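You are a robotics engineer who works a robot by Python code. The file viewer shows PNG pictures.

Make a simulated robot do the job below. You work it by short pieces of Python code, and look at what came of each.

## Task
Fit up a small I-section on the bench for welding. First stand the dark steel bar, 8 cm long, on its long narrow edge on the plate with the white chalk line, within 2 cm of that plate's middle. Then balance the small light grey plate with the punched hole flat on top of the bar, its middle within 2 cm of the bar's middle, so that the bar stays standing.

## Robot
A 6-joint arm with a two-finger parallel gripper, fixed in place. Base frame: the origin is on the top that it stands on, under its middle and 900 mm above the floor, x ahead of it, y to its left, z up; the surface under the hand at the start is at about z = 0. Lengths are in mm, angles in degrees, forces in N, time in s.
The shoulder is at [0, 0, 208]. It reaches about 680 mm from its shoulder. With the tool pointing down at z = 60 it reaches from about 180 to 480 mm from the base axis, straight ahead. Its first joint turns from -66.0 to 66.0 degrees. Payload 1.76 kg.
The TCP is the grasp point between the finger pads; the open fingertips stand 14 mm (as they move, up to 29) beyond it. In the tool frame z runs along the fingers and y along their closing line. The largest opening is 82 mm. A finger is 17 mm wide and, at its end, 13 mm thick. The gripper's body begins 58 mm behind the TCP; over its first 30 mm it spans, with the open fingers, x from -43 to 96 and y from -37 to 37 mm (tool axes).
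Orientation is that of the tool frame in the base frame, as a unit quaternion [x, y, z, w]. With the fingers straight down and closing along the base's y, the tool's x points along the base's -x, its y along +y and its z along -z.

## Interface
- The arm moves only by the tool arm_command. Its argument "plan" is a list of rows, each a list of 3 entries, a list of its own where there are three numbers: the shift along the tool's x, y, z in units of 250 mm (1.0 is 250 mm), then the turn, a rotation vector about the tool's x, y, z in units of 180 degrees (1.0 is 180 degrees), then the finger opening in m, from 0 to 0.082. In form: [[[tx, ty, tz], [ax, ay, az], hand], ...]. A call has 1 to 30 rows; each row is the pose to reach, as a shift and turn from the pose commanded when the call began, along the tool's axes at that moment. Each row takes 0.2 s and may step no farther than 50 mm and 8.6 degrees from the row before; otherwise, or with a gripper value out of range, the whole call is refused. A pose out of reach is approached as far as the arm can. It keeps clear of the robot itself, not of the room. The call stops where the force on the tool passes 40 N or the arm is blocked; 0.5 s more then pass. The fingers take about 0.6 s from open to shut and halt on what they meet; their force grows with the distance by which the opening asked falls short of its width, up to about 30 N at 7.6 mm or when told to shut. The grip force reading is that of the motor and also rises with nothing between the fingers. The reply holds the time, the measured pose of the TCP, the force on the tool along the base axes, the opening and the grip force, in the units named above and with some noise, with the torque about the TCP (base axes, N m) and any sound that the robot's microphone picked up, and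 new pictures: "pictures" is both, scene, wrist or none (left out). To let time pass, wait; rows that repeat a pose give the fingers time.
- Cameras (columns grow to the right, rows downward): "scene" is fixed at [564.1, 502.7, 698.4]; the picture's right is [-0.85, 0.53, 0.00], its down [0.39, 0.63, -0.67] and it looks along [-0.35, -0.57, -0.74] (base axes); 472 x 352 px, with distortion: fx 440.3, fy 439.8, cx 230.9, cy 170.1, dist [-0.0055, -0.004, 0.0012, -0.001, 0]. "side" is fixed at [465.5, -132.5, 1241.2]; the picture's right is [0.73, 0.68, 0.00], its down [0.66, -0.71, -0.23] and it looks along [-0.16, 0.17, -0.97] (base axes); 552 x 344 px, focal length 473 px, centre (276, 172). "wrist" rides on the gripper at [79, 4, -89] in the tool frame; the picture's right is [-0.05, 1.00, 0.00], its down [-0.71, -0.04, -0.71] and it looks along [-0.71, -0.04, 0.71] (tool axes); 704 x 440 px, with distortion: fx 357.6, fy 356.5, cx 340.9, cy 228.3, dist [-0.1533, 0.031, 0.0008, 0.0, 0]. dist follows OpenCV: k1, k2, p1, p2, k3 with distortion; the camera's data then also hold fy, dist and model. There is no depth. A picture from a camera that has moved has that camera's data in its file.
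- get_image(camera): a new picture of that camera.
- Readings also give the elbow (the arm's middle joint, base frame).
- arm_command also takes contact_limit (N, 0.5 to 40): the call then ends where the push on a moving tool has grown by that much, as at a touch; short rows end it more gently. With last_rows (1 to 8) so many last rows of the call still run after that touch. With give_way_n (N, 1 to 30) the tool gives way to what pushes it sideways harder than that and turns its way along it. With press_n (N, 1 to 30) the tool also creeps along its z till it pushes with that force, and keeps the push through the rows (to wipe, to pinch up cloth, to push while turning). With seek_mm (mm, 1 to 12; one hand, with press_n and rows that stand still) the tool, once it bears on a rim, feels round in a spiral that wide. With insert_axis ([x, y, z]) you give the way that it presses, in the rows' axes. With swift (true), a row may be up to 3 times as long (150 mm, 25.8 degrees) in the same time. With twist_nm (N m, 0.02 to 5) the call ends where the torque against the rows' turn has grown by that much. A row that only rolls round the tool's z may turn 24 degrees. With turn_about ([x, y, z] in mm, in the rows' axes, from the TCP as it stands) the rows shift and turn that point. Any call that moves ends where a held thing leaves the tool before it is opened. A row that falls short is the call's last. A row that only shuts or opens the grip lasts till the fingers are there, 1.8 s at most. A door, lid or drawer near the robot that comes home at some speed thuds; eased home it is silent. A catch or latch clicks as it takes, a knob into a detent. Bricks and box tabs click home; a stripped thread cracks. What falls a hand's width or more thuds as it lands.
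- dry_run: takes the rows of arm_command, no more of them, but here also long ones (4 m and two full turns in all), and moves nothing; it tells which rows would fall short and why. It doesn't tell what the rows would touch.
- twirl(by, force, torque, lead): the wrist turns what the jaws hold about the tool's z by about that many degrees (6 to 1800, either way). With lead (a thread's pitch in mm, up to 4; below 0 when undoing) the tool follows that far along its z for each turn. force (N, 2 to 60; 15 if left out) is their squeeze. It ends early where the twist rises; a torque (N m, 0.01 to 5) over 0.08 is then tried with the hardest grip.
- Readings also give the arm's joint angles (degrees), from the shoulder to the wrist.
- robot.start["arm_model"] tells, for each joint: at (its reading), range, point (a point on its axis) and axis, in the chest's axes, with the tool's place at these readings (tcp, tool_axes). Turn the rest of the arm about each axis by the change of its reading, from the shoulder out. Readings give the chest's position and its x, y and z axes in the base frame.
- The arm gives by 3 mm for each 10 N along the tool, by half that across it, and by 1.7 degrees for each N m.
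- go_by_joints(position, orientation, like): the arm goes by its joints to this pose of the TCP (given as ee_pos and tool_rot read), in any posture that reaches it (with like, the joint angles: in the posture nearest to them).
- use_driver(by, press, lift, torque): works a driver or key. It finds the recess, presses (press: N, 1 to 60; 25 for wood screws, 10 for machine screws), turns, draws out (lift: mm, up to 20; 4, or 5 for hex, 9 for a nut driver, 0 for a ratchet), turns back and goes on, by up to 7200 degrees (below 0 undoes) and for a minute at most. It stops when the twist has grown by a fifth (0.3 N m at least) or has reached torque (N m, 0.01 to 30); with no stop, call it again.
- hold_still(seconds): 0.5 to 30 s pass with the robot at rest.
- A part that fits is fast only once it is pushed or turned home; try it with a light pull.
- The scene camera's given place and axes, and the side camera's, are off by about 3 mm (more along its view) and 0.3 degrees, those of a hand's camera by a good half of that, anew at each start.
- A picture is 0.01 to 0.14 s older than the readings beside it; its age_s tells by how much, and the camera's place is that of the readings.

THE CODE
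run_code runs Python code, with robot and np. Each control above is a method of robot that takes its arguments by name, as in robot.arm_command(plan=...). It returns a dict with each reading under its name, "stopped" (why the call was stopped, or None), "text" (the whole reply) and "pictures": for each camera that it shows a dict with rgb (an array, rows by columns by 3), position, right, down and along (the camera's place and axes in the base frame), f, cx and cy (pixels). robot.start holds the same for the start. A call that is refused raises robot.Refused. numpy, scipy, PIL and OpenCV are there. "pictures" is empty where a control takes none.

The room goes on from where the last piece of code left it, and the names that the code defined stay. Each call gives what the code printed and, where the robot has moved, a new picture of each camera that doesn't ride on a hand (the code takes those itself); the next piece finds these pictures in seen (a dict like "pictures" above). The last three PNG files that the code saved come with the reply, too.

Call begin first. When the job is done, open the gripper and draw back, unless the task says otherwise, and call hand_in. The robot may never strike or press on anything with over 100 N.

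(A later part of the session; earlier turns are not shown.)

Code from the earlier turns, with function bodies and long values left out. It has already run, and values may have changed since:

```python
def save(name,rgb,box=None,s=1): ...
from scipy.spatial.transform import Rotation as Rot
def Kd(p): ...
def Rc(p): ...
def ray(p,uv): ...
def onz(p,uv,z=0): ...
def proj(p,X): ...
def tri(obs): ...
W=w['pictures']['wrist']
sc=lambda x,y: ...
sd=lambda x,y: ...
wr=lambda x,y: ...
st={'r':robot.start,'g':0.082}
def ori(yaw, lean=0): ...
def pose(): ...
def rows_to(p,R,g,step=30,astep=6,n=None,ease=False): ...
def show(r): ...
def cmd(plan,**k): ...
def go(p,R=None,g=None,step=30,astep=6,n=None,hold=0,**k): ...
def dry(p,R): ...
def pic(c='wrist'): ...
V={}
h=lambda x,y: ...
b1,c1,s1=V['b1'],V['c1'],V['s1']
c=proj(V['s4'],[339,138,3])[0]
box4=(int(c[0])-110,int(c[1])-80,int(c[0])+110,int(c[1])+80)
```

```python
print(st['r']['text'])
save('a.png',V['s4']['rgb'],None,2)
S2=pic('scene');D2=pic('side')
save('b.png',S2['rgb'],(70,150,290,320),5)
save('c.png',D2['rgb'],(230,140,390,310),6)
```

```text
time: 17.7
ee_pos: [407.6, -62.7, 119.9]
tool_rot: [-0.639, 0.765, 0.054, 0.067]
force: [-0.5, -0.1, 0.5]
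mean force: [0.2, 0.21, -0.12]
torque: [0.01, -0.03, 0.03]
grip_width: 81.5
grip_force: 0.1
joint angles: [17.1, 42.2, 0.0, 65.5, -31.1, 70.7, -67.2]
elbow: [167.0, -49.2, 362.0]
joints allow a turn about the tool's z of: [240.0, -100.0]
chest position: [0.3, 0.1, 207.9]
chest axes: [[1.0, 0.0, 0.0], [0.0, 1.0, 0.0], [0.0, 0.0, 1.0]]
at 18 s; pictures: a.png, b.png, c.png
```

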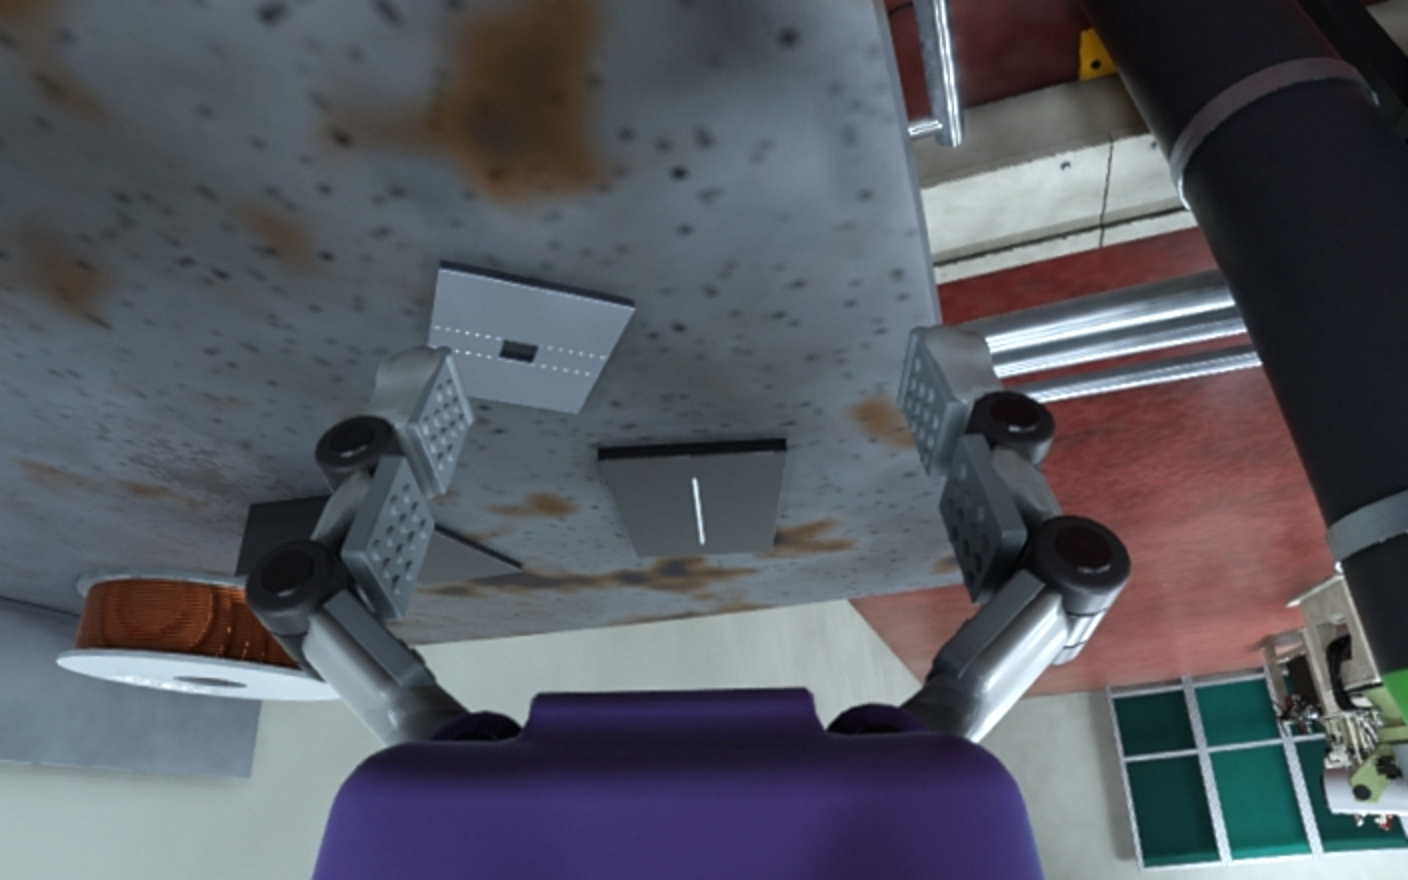

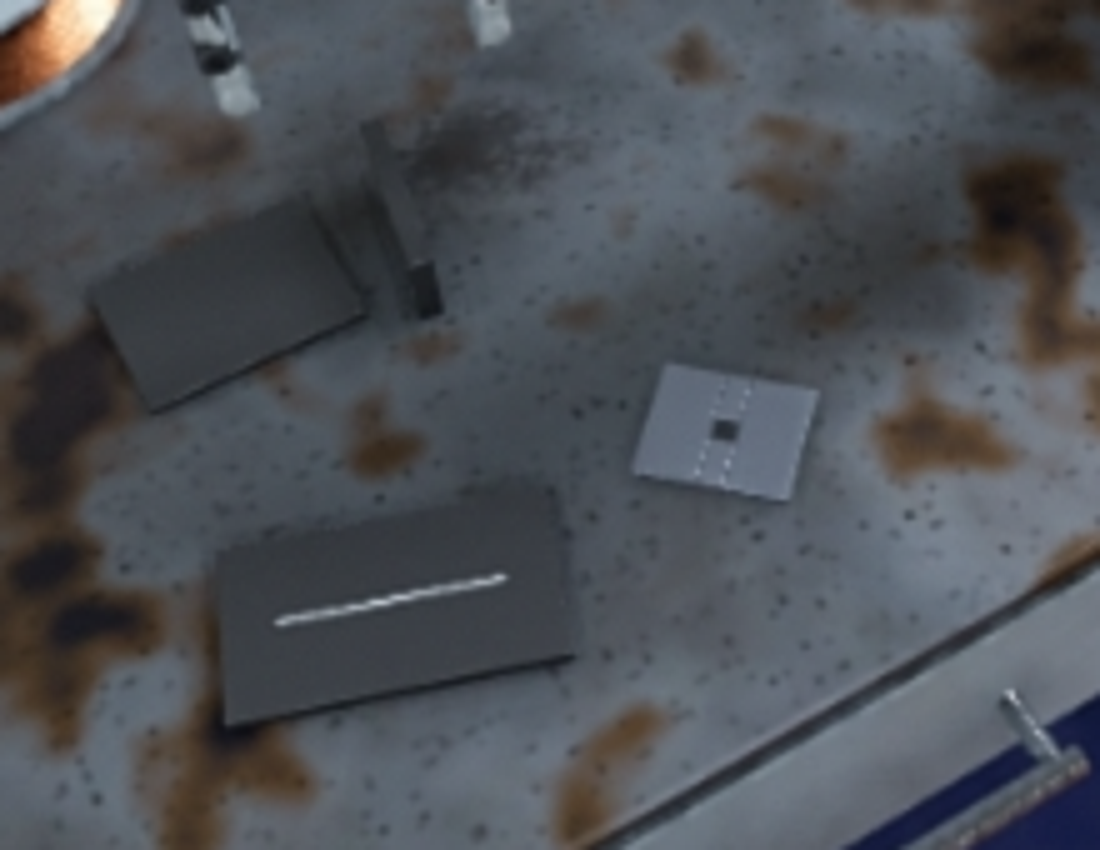

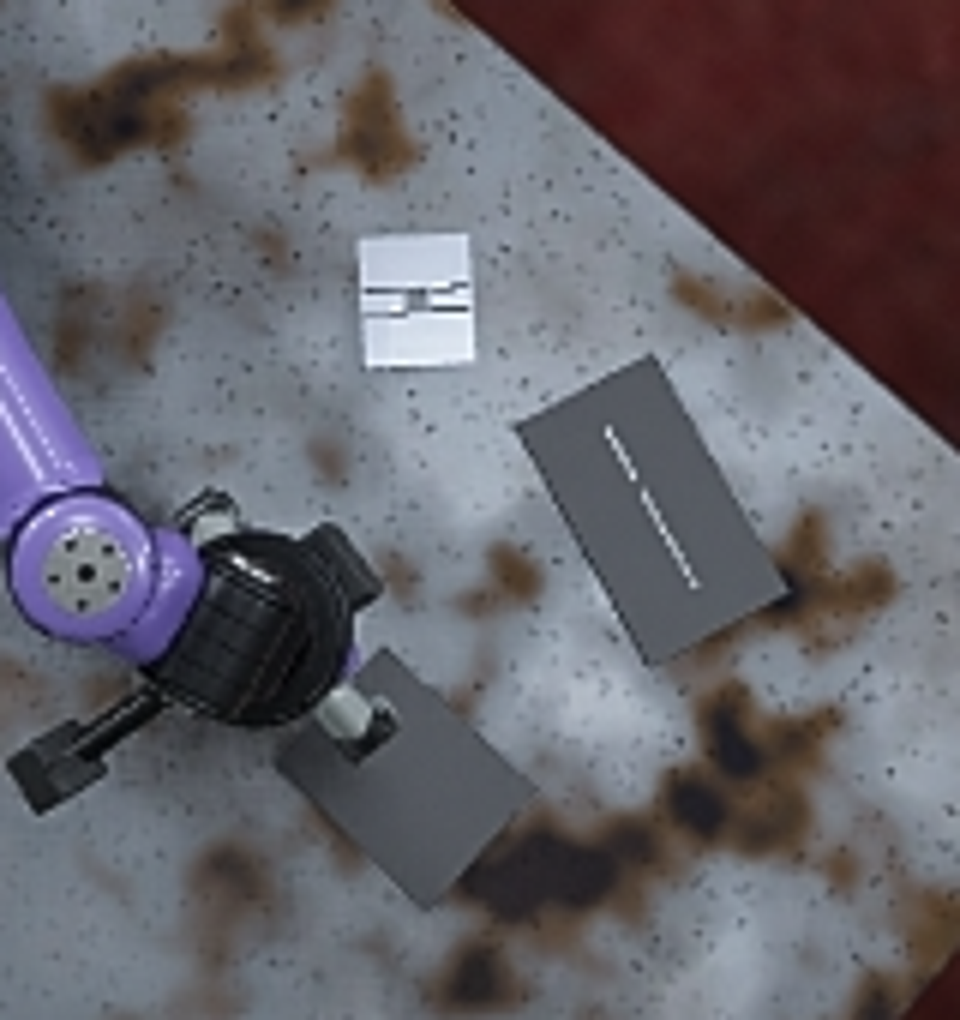

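```python
from scipy.optimize import least_squares
s2,s3,s4,b2=V['s2'],V['s3'],V['s4'],V['b2']
obs={
'bt1':[('b1',546,275),('c1',46,70),('s1',72,508)],
'bt2':[('b1',545,302),('c1',63,103)],
'bt3':[('b1',807,305),('c1',342,71),('s1',266,526),('b2',705,272)],
'bt4':[('b1',800,330),('c1',348,107),('b2',672,273)],
'bb1':[('b1',561,226),('c1',107,11),('s1',118,447)],
'bb3':[('b1',795,251),('c1',377,14),('s1',297,463),('s3',581,575)],
'l1':[('b1',1108,335),('c1',815,102),('s1',612,520),('s3',852,465),('s4',695,478),('b2',686,450)],
'l2':[('c1',729,291),('s1',580,623),('s2',241,469),('s3',922,576),('s4',702,543),('b2',513,441)],
'c1':[('b1',1063,264),('c1',726,5),('s1',533,469),('s2',339,269),('s3',741,464),('s4',599,460),('b2',740,402)],
'c2':[('b1',1201,316),('c1',949,75),('s1',710,501),('s4',787,451),('b2',719,491)],
'c3':[('c1',629,308),('s1',504,630),('s2',140,432),('s3',864,619),('s4',638,555)],
'c4':[('c1',795,341),('s1',642,651),('s4',772,553),('b2',475,480)],
'p1':[('b1',1203,45),('s1',570,288),('s2',552,111),('s3',608,300)],
'p2':[('s1',715,153),('s2',795,105),('s3',586,92)],
'p3':[('s1',829,271),('s2',782,281),('s3',792,87)],
'p4':[('b1',1250,166),('s1',685,380),('s2',575,285),('s3',779,297)],
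}
def corr(p,x):
    R=Rc(p); U,_,Vt=np.linalg.svd(R); R=U@Vt
    q=dict(p); q['position']=np.array(p['position'])+R@x[:3]
    R2=R@Rot.from_rotvec(np.radians(x[3:6])).as_matrix()
    q['right'],q['down'],q['along']=R2.T
    return q
names=list(obs)
X0=np.array([tri([(V[k],h(u,v)) for k,u,v in obs[n]])[0] for n in names])
def res(x):
    C={k:corr(V[k],x[:6]) for k in V}
    X=x[6:].reshape(-1,3); r=[]
    for n,Xi in zip(names,X):
        for k,u,v in obs[n]: r+=list((proj(C[k],Xi)[0]-h(u,v))/0.6)
    r+=list(x[:3]/1.5)+list(x[3:6]/0.2)
    return np.array(r)
sol=least_squares(res,np.r_[np.zeros(6),X0.ravel()])
np.set_printoptions(precision=2,suppress=True)
cal=sol.x[:6]; print(cal,np.sqrt(np.mean(sol.fun**2))*.6)
XX=dict(zip(names,sol.x[6:].reshape(-1,3)))
for n,x0 in zip(names,X0): print(n,XX[n],x0)
C4=corr(s4,cal)
a=onz(C4,(229+532/6-.5,65+535/6-.5),3); print(a)
for t in (0,1): print(proj(C4,[a[0],a[1],t]), (229+527/6-.5,65+512/6-.5))
```

```text
[ 0.1   0.65 -2.16  0.2   0.07 -0.02] 0.6314734736963329
bt1 [395.34 -98.31  35.01] [396.56 -98.65  33.89]
bt2 [ 404.5  -100.07   35.12] [ 406.21 -100.52   33.55]
bt3 [409.78 -21.22  33.93] [410.58 -21.11  33.75]
bt4 [419.3  -23.05  34.15] [420.03 -22.9   34.31]
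bb1 [395.23 -98.08   2.44] [396.91 -98.59   0.93]
bb3 [408.95 -20.73   2.3 ] [410.07 -21.2    1.58]
l1 [443.91 100.45   6.2 ] [444.48  99.67   6.22]
l2 [518.19  74.98   6.74] [517.63  74.68   7.26]
c1 [414.46  74.58   4.54] [415.13  74.15   4.53]
c2 [436.24 139.1    5.08] [437.1  138.18   5.13]
c3 [526.72  36.15   4.98] [526.02  36.02   5.51]
c4 [549.12 101.08   5.85] [548.78 100.37   6.53]
p1 [339.25 100.3    3.1 ] [340.42  99.84   2.21]
p2 [300.47 145.42   2.82] [301.12 144.99   4.46]
p3 [338.48 178.1    2.54] [338.4  177.03   4.38]
p4 [376.84 132.86   3.55] [377.84 132.23   2.74]
[339.4  125.37   3.  ]
[[317.21 149.08]] (316.3333333333333, 149.83333333333331)
[[317.19 150.6 ]] (316.3333333333333, 149.83333333333331)
at 18 s; pictures: none, as the robot has not moved
```

```python
def cpic(): return corr(pic(),cal)
barc=np.array([407.3,-60.6,0]); byaw=79.3
Rb=ori(byaw,10)
def tcp_for(pt,R,d): return np.array(pt,float)-R.apply([0,0,d])
pg=tcp_for([barc[0],barc[1],22],Rb,18); print(pg)
F={}
ims=[]
for g in (0.05,0.010,0.036):
    go(pg+[0,0,45],Rb,g=g,hold=6)
    F[g]=(cpic(),pose(),st['r']['grip_width'],pic('scene'))
    ims.append(F[g][0]['rgb'][0:360,170:520])
save('a.png',np.hstack(ims[:2]),None,2.2)
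save('b.png',F[0.036][0]['rgb'],None,2)
save('c.png',np.hstack([F[g][3]['rgb'][90:220,100:190] for g in F]),None,5)
```

```text
[406.72 -63.67  39.73]
t 19.3 pos [407.8, -63.2, 85.6] yaw 79.2 lean 10.0 roll -0.0 F [-0.3, 0.3, 0.1] T [0.02, -0.03, 0.01] w 49.6 gf 0.0 stop None
t 20.8 pos [405.4, -64.7, 84.2] yaw 79.2 lean 10.0 roll -0.0 F [0.1, -0.7, 0.9] T [0.02, 0.04, 0.02] w 9.5 gf 0.0 stop None
t 22.3 pos [407.4, -63.3, 85.5] yaw 79.2 lean 10.0 roll -0.0 F [-0.1, -0.4, -0.2] T [-0.03, 0.01, 0.04] w 35.7 gf 0.0 stop None
at 22 s; pictures: scene, side, a.png, b.png, c.png
```

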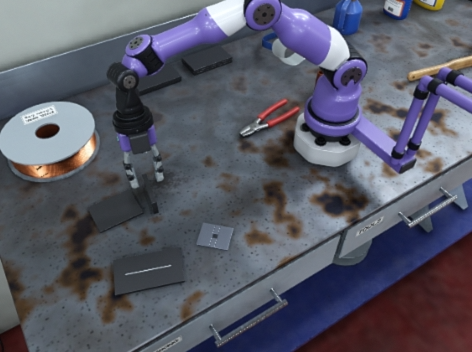

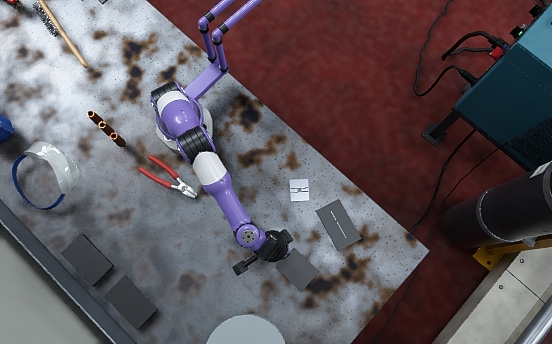

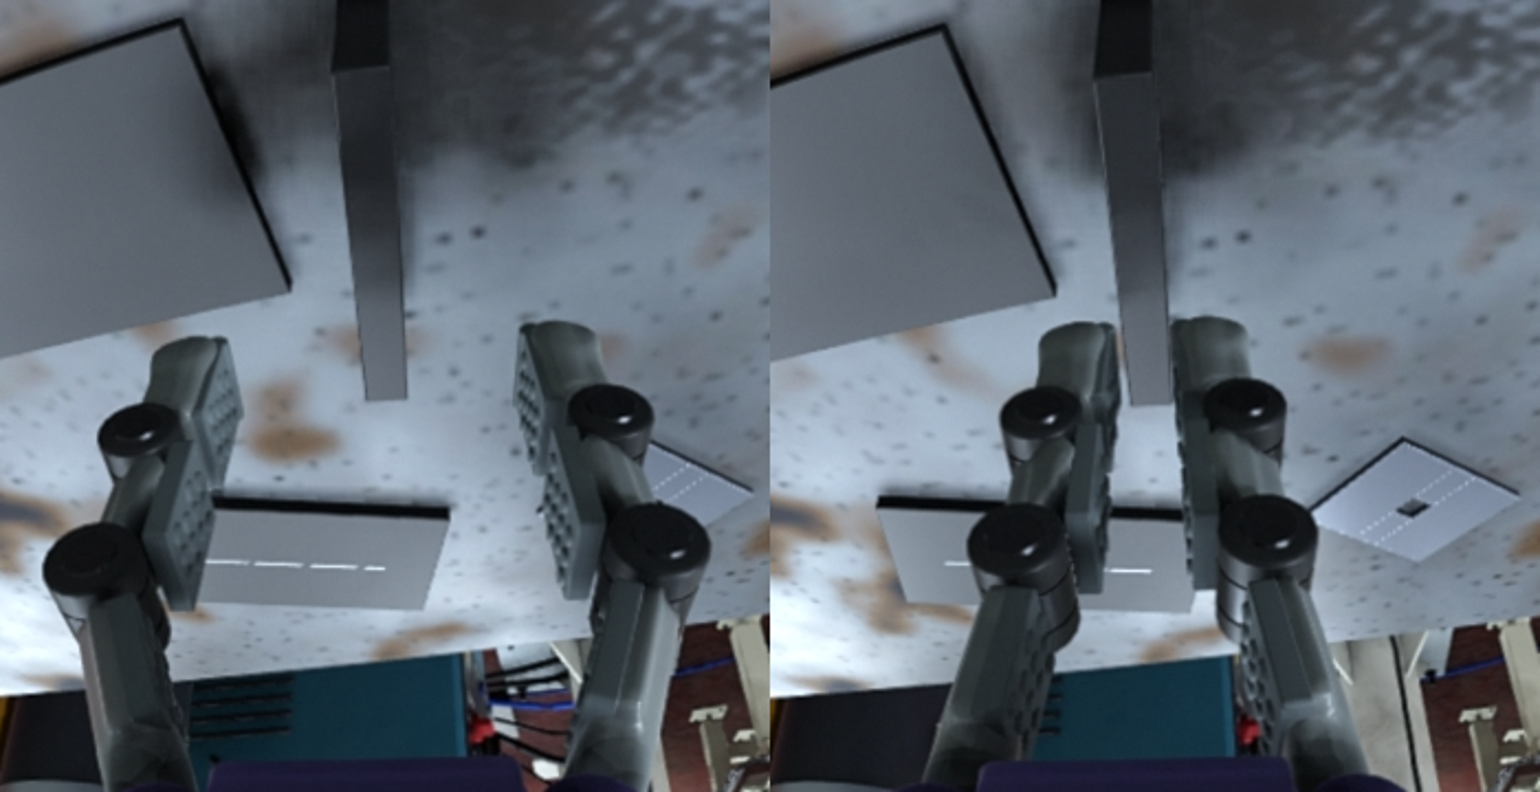

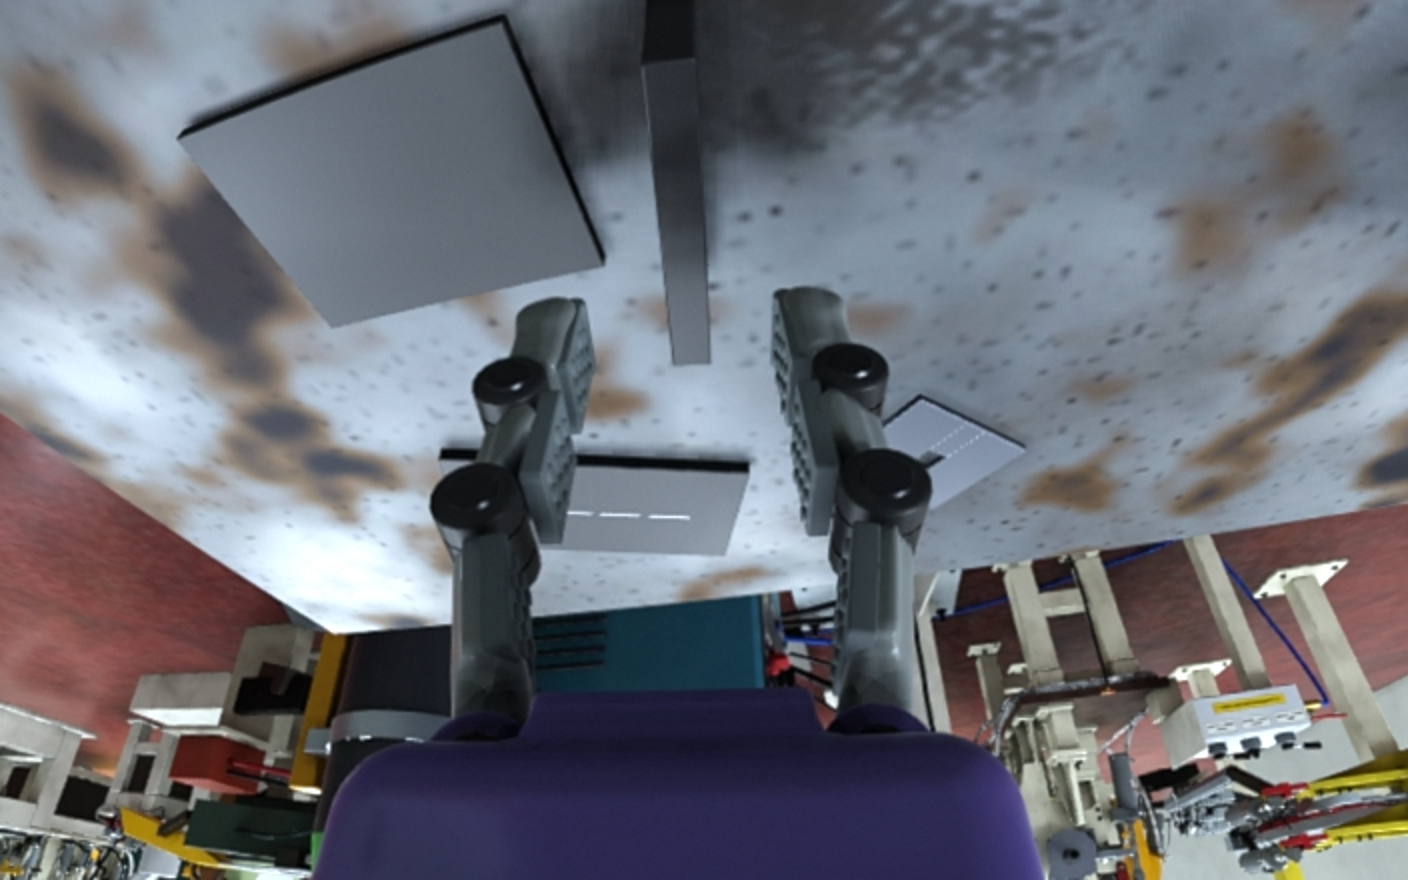

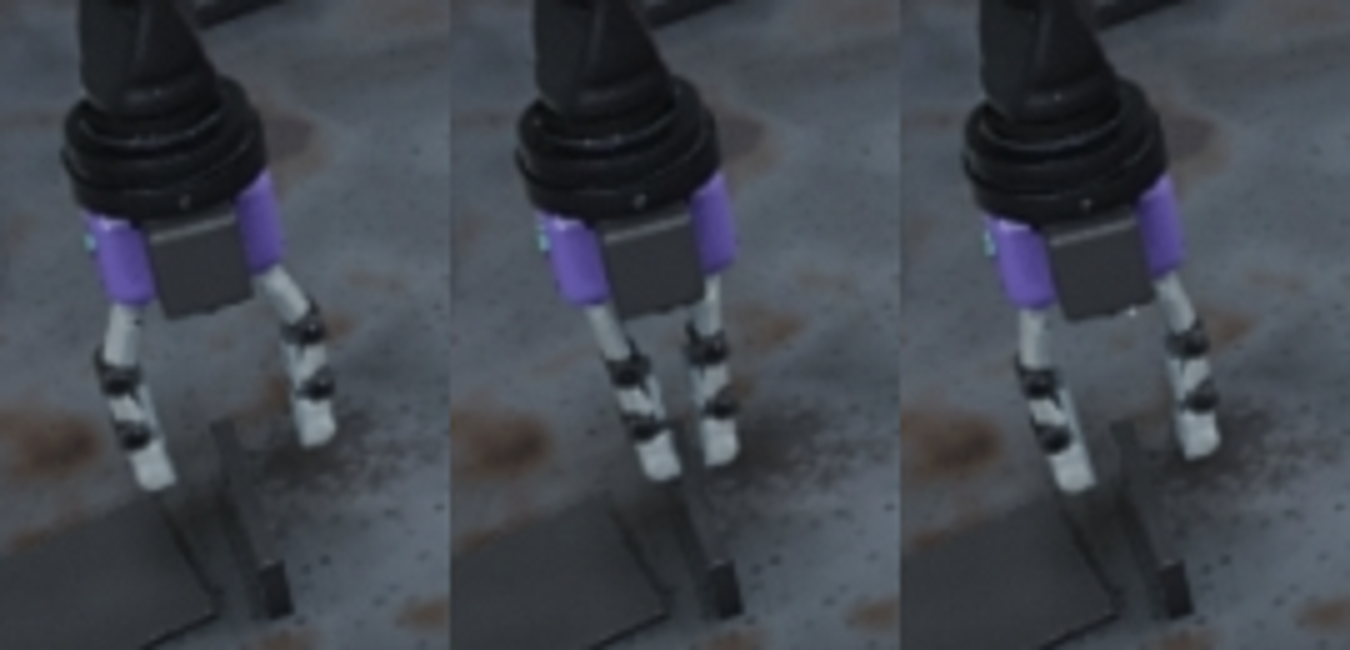

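```python
for i in range(4):
    r=robot.hold_still(seconds=0.5); st['r']=r; show(r)
print(r['text'])
C=F[0.036][0]
for z in (32,33,34,35):
    pts=np.array([onz(C,h(*uv),z) for uv in [(643,62),(694,58),(673,364),(710,362)]])
    d=(pts[2]+pts[3]-pts[0]-pts[1])/2
    print(z,pts.mean(0),np.linalg.norm(d),np.degrees(np.arctan2(d[1],d[0])),np.linalg.norm(pts[0]-pts[1]),np.linalg.norm(pts[2]-pts[3]))
# finger pad corners in the tool frame
def ontool_y(C,ps,uv,y):
    p,R=ps; o=R.inv().apply(C['position']-p); v=R.inv().apply(ray(C,uv)); return o+v*(y-o[1])/v[1]
def ontool_x(C,ps,uv,x):
    p,R=ps; o=R.inv().apply(C['position']-p); v=R.inv().apply(ray(C,uv)); return o+v*(x-o[0])/v[0]
q=lambda x,y,k=0:(170+(x-770*k)/2.2-.5,y/2.2-.5)
C,ps,wd,_=F[0.05]
for uv,x in [((228,340),8),((243,412),-8),((519,328),8),((513,398),-8)]: print(50,ontool_x(C,ps,q(*uv),x))
C,ps,wd,_=F[0.036]
for uv,x in [((584,301),8),((596,362),-8),((774,292),8),((772,352),-8)]: print(36,ontool_x(C,ps,h(*uv),x))
C,ps,wd,_=F[0.010]
for uv,x in [((1113,326),8),((1171,322),8)]: print(10,ontool_x(C,ps,q(*uv,1),x))
save('a.png',F[0.05][0]['rgb'],(220,130,480,290),5)
```

```text
t 22.8 pos [407.4, -63.3, 85.5] yaw 79.2 lean 10.0 roll -0.0 F [0.3, -0.1, -0.9] T [-0.02, -0.03, 0.01] w 35.7 gf 0.1 stop None
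t 23.3 pos [407.4, -63.3, 85.5] yaw 79.2 lean 10.0 roll -0.0 F [0.2, 0.2, 0.7] T [-0.01, -0.02, -0.02] w 35.7 gf 0.1 stop None
t 23.8 pos [407.4, -63.3, 85.5] yaw 79.2 lean 10.0 roll -0.0 F [0.0, 0.3, 0.1] T [-0.04, -0.05, -0.03] w 35.7 gf 0.0 stop None
t 24.4 pos [407.4, -63.3, 85.5] yaw 79.2 lean 10.0 roll -0.0 F [0.0, 0.2, -0.5] T [0.02, 0.0, -0.04] w 35.7 gf 0.2 stop None
time: 24.4
ee_pos: [407.4, -63.3, 85.5]
tool_rot: [-0.635, 0.767, 0.055, 0.067]
force: [0.0, 0.2, -0.5]
mean force: [0.07, -0.21, 0.1]
torque: [0.02, 0.0, -0.04]
grip_width: 35.7
grip_force: 0.2
joint angles: [16.2, 44.2, 0.0, 70.5, -23.4, 64.3, -74.2]
elbow: [171.4, -50.8, 354.1]
chest position: [0.3, 0.1, 207.9]
chest axes: [[1.0, 0.0, 0.0], [0.0, 1.0, 0.0], [0.0, 0.0, 1.0]]
32 [407.93 -57.92  32.  ] 80.75502400887571 79.69316007452937 9.177359829738634 9.750803612593906
33 [407.75 -58.66  33.  ] 80.12790005065972 79.69316007452936 9.10609067598586 9.6750812333071
34 [407.58 -59.4   34.  ] 79.50077609244379 79.69316007452936 9.034821522233024 9.599358854020291
35 [407.41 -60.15  35.  ] 78.8736521342278 79.69316007452942 8.9635523684803 9.523636474733435
50 [  8.   -23.99  25.36]
50 [ -8.   -24.07  25.55]
50 [ 8.   25.89 25.  ]
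50 [-8.   26.02 26.37]
36 [  8.   -17.44  23.27]
36 [ -8.   -17.56  25.65]
36 [ 8.   17.6  23.33]
36 [-8.   17.99 26.46]
10 [ 8.   -4.94 22.5 ]
10 [ 8.    4.76 22.93]
at 24 s; pictures: scene, side, a.png
```

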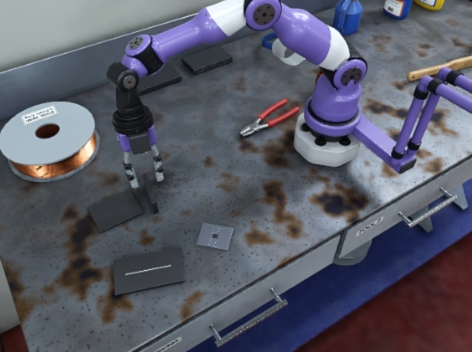

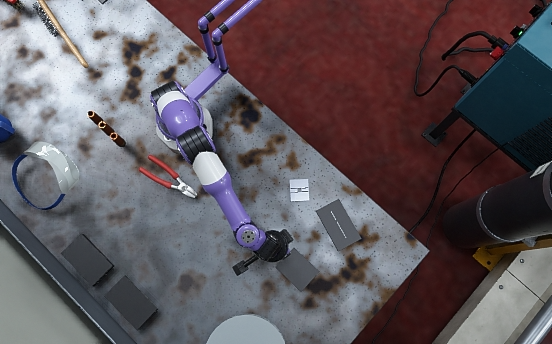

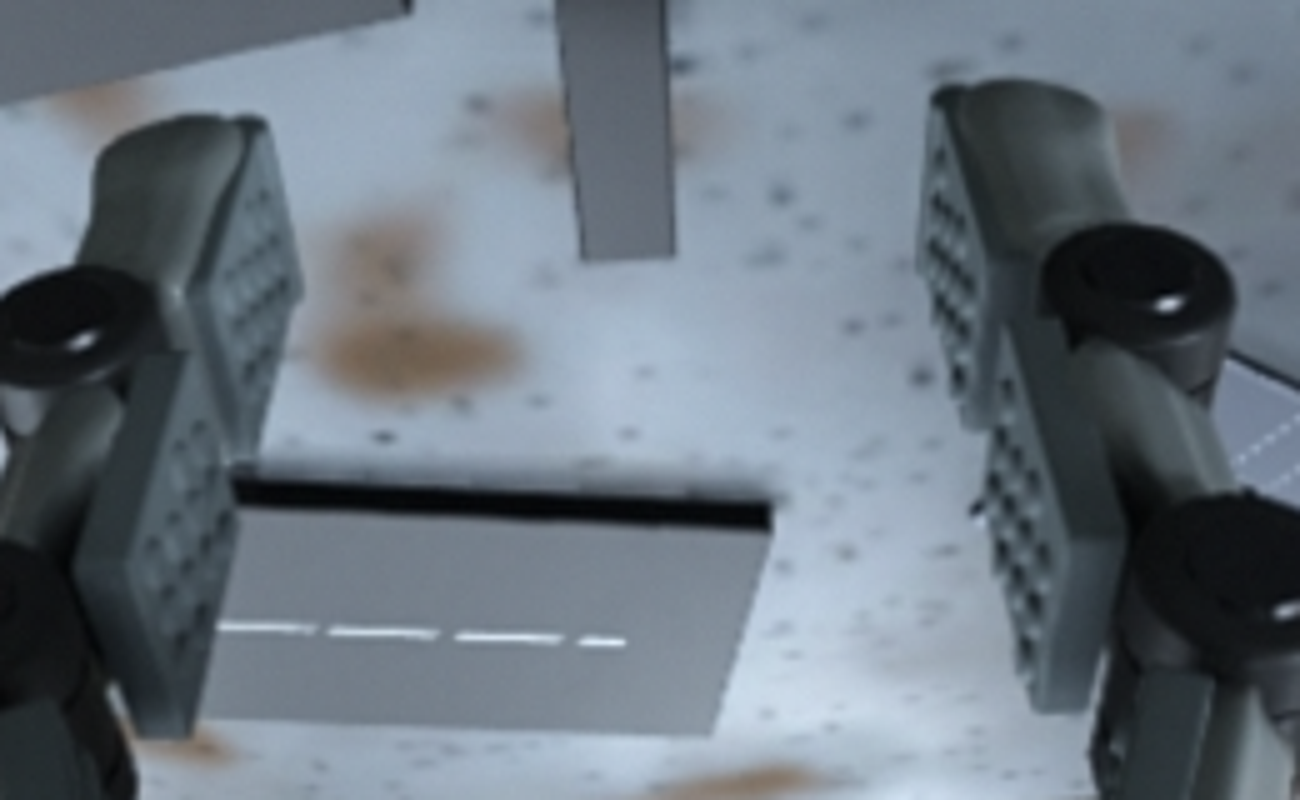

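```python
for g in F:
    C,(p,R),wd,_=F[g]
    print(g,p,R.inv().apply(C['position']-p),R.inv().apply(C['along']),C['age_s'])
for i in range(3):
    C=pic(); p,R=pose(); print(C['position'],R.inv().apply(C['position']-p))
p=np.array(robot.start['ee_pos']);R=Rot.from_quat(robot.start['tool_rot']);print(R.inv().apply(W['position']-p))
```

```text
0.05 [407.8 -63.2  85.6] [ 80.78   5.61 -89.68] [-0.7  -0.04  0.71] 0.028
0.01 [405.4 -64.7  84.2] [ 78.41   4.59 -90.89] [-0.7  -0.04  0.71] 0.031
0.036 [407.4 -63.3  85.5] [ 78.41   4.51 -90.18] [-0.7  -0.04  0.71] 0.033
[ 386.  -152.3  159. ] [ 77.35   4.35 -88.2 ]
[ 386.  -152.3  159. ] [ 77.35   4.35 -88.2 ]
[ 386.  -152.3  159. ] [ 77.35   4.35 -88.2 ]
[ 78.82   4.12 -89.37]
at 24 s; pictures: none, as the robot has not moved
```

```python
CT=np.array([79,4.2,-89.2])
st['cp']=np.array([407.1,-62.8,84.7]); st['cR']=Rb; st['res']=[]
def rows_to(p,R,g,step=30,astep=6,n=None):
    p0,Rn=st['cp'],st['cR']
    d=Rn.inv().apply(np.array(p,float)-p0); rv=(Rn.inv()*R).as_rotvec()
    if n is None: n=int(max(1,np.ceil(np.linalg.norm(d)/step),np.ceil(np.degrees(np.linalg.norm(rv))/astep)))
    return [[list(d*i/n/250),list(rv*i/n/np.pi),g] for i in range(1,n+1)]
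def go(p=None,R=None,g=None,step=30,astep=6,n=None,hold=0,**k):
    if p is None: p=st['cp']
    if R is None: R=st['cR']
    if g is None: g=st['g']
    rows=rows_to(p,R,g,step,astep,n); rows+=[rows[-1]]*hold
    assert len(rows)<=30,len(rows)
    r=cmd(rows,**k)
    if r['stopped']:
        st['cp']=np.array(r['ee_pos'],float); st['cR']=R if (Rot.from_quat(r['tool_rot']).inv()*R).magnitude()<0.02 else Rot.from_quat(r['tool_rot']); print(r['text'])
    else:
        st['cp']=np.array(p,float); st['cR']=R
        e=np.array(r['ee_pos'])-st['cp']; st['res'].append(e); print('    resid',e,'mean force',r.get('mean force'))
    return r
go([407.0,-63.5,60],Rb,step=10,contact_limit=4)
go([407.0,-63.5,39],Rb,step=5,hold=2,contact_limit=4)
C=cpic(); print(C['position']-Rb.apply(CT)); save('a.png',C['rgb'],None,2)
save('b.png',pic('scene')['rgb'],(70,130,290,300),5)
```

```text
t 25.7 pos [407.2, -63.7, 60.7] yaw 79.2 lean 10.0 roll 0.0 F [-0.4, 0.4, -0.4] T [0.01, 0.0, -0.02] w 35.7 gf 0.1 stop None
    resid [ 0.2 -0.2  0.7] mean force None
t 27.2 pos [406.6, -63.7, 40.6] yaw 79.2 lean 10.0 roll -0.0 F [0.9, -0.7, 0.4] T [0.0, 0.02, 0.03] w 35.7 gf 0.1 stop None
    resid [-0.4 -0.2  1.6] mean force [0.17, 0.15, 0.53]
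[405.34 -64.15  41.14]
at 27 s; pictures: scene, side, a.png, b.png
```

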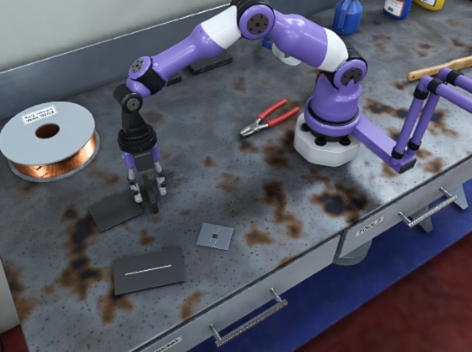

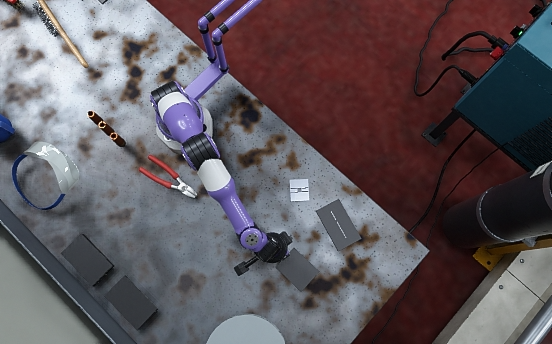

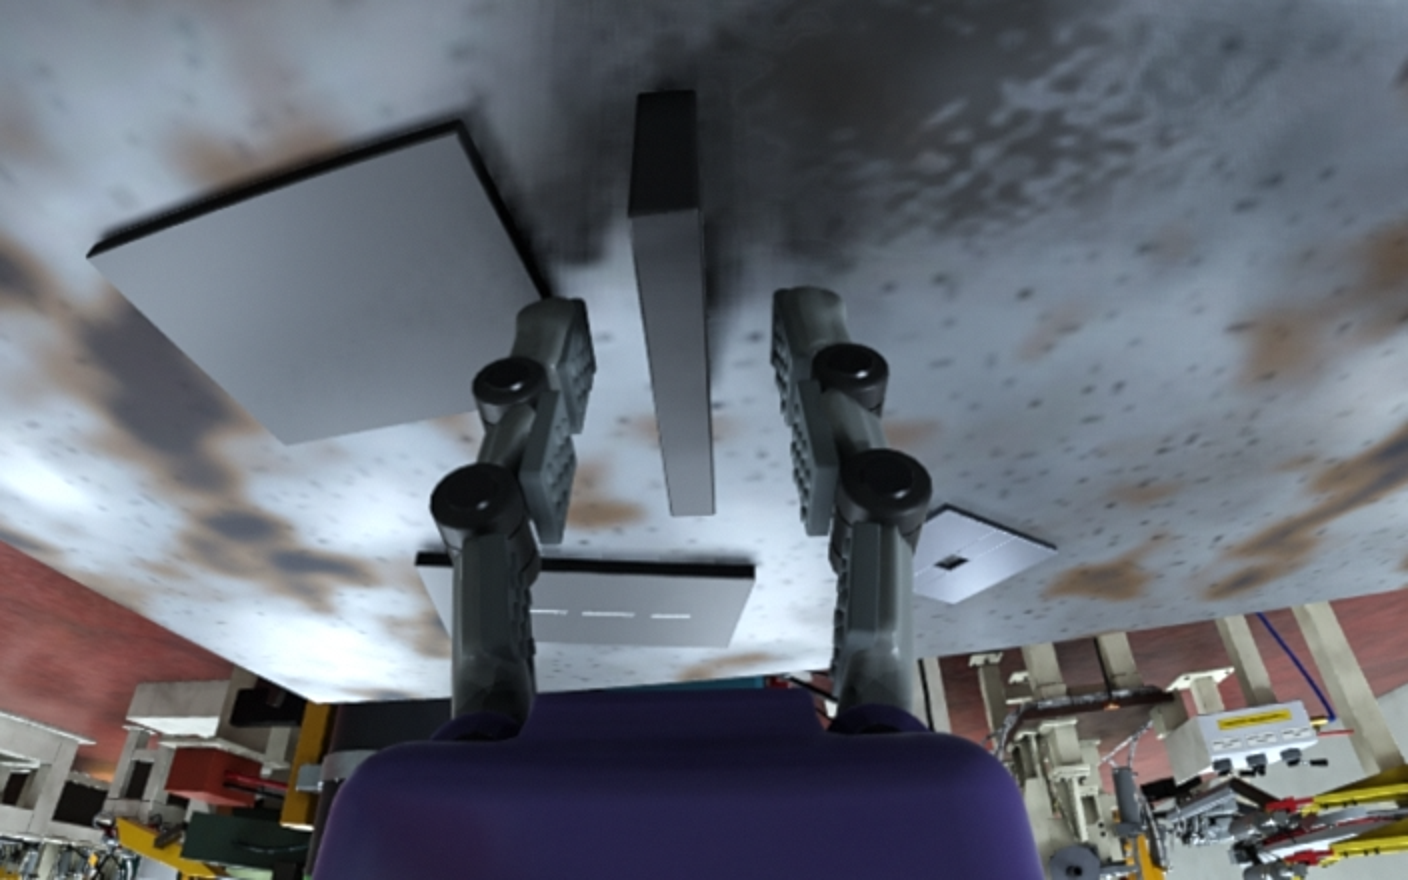

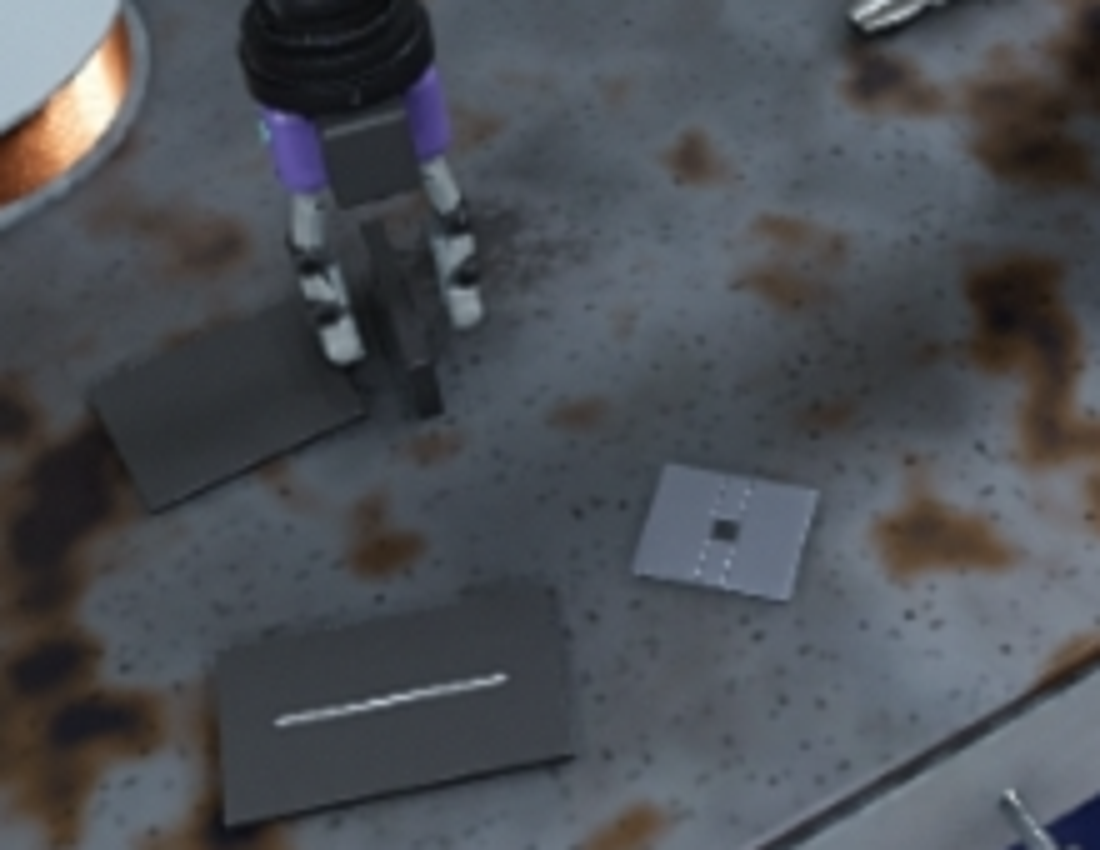

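```python
Rct=Rot.from_quat(robot.start['tool_rot']).inv().as_matrix()@Rc(W)
TC=corr(dict(W,position=CT,right=Rct[:,0],down=Rct[:,1],along=Rct[:,2]),cal); TC.pop('rgb')
def cam_at(p,R,rgb=None):
    q=dict(TC); q['position']=np.array(p)+R.apply(TC['position'])
    for k in ('right','down','along'): q[k]=R.apply(TC[k])
    q['rgb']=rgb; return q
Cn=cam_at([406.8,-63.6,40.2],Rb)
pts=np.array([onz(Cn,h(*uv),33) for uv in [(629,215),(699,208),(671,516),(715,514)]]); print(pts, pts.mean(0))
print(Rb.inv().apply(pts-[406.8,-63.6,40.2]))
print([onz(Cn,h(*uv),0) for uv in [(638,93),(695,90)]])
Z=[[0,0,0],[0,0,0]]
def grip(gs): return cmd([Z+[float(g)] for g in gs])
r=grip([0.030,0.025,0.020,0.016,0.012,0.008,0.004,0.0,0.0,0.0])
C=pic(); save('a.png',C['rgb'],None,2)
```

```text
[[405.07 -99.62  33.  ]
 [395.49 -98.37  33.  ]
 [419.55 -19.71  33.  ]
 [409.68 -18.02  33.  ]] [407.45 -58.93  33.  ]
[[ 36.43  -4.99   0.89]
 [ 36.97   4.66   0.79]
 [-43.55  -4.38  14.99]
 [-43.39   5.63  14.96]]
[array([ 404.45, -100.8 ,    0.  ]), array([395.09, -98.99,   0.  ])]
t 30.0 pos [406.5, -63.7, 40.6] yaw 79.6 lean 9.9 roll -0.2 F [0.5, 0.0, 0.3] T [0.03, -0.02, 0.02] w 10.1 gf 23.0 stop None
at 30 s; pictures: scene, side, a.png
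```

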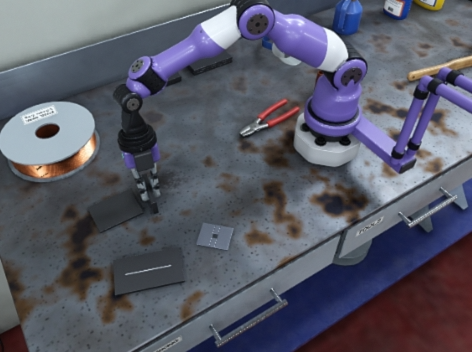

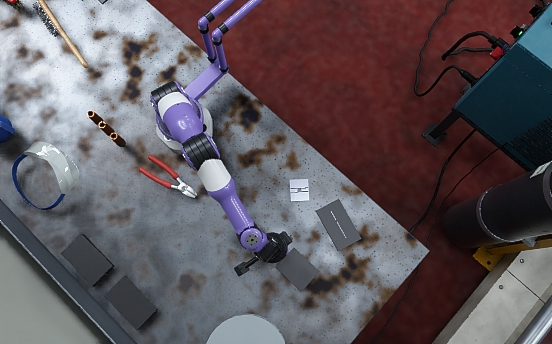

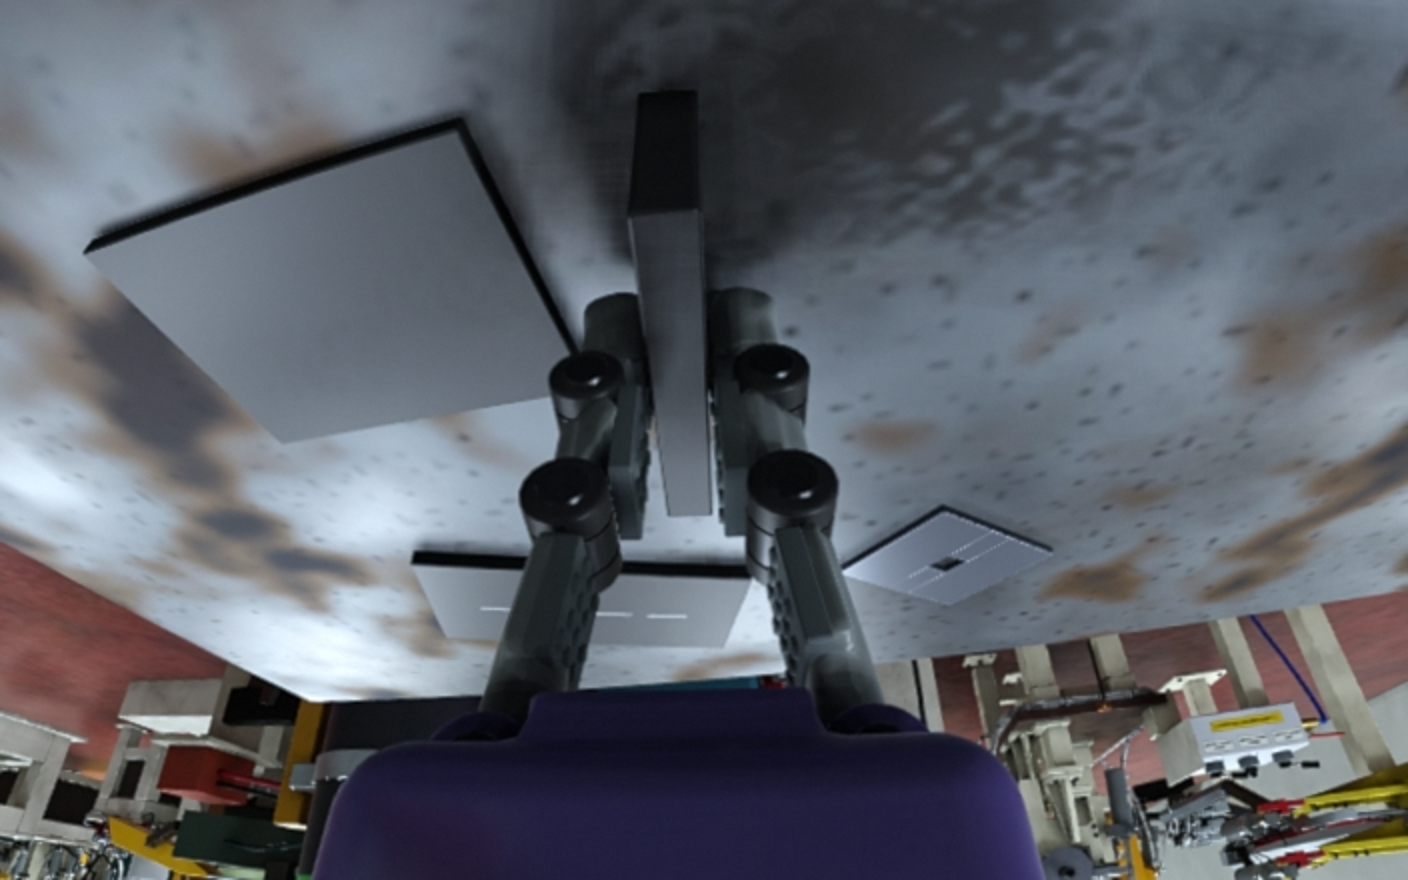

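```python
go([407.0,-63.5,50],step=4,hold=1)
go([407.0,-63.5,90],step=12,hold=3)
save('a.png',pic()['rgb'],None,2)
Rp=ori(-18.9,10)
go([440,20,90],ori(25,10),step=15,astep=5)
go([477.0,89.2,75],Rp,step=12,astep=5,hold=3)
print(st['r']['joint angles'])
C=cpic(); V['p1']=C; save('b.png',C['rgb'],None,2)
```

```text
t 31.0 pos [406.0, -62.7, 50.5] yaw 79.6 lean 9.9 roll -0.2 F [-0.5, -0.1, -1.6] T [0.0, 0.02, 0.02] w 10.1 gf 23.3 stop None
    resid [-1.   0.8  0.5] mean force None
t 32.5 pos [406.6, -63.2, 90.2] yaw 79.7 lean 9.9 roll -0.0 F [0.4, 0.1, -1.4] T [-0.01, 0.0, 0.0] w 10.1 gf 23.1 stop None
    resid [-0.4  0.3  0.2] mean force [-0.26, 0.1, -2.17]
t 35.2 pos [440.1, 20.4, 90.4] yaw 25.2 lean 10.0 roll 0.1 F [-0.3, -0.4, -1.8] T [0.02, 0.0, -0.03] w 10.1 gf 22.9 stop None
    resid [0.1 0.4 0.4] mean force None
t 37.7 pos [477.4, 89.7, 76.9] yaw -18.7 lean 10.0 roll 0.5 F [0.3, 1.1, -2.6] T [-0.02, 0.03, 0.04] w 10.1 gf 22.8 stop None
    resid [0.4 0.5 1.9] mean force [0.23, 0.18, -2.12]
[-14.0, 58.4, 0.0, 46.7, 12.3, 65.8, 21.1]
at 38 s; pictures: scene, side, a.png, b.png
```

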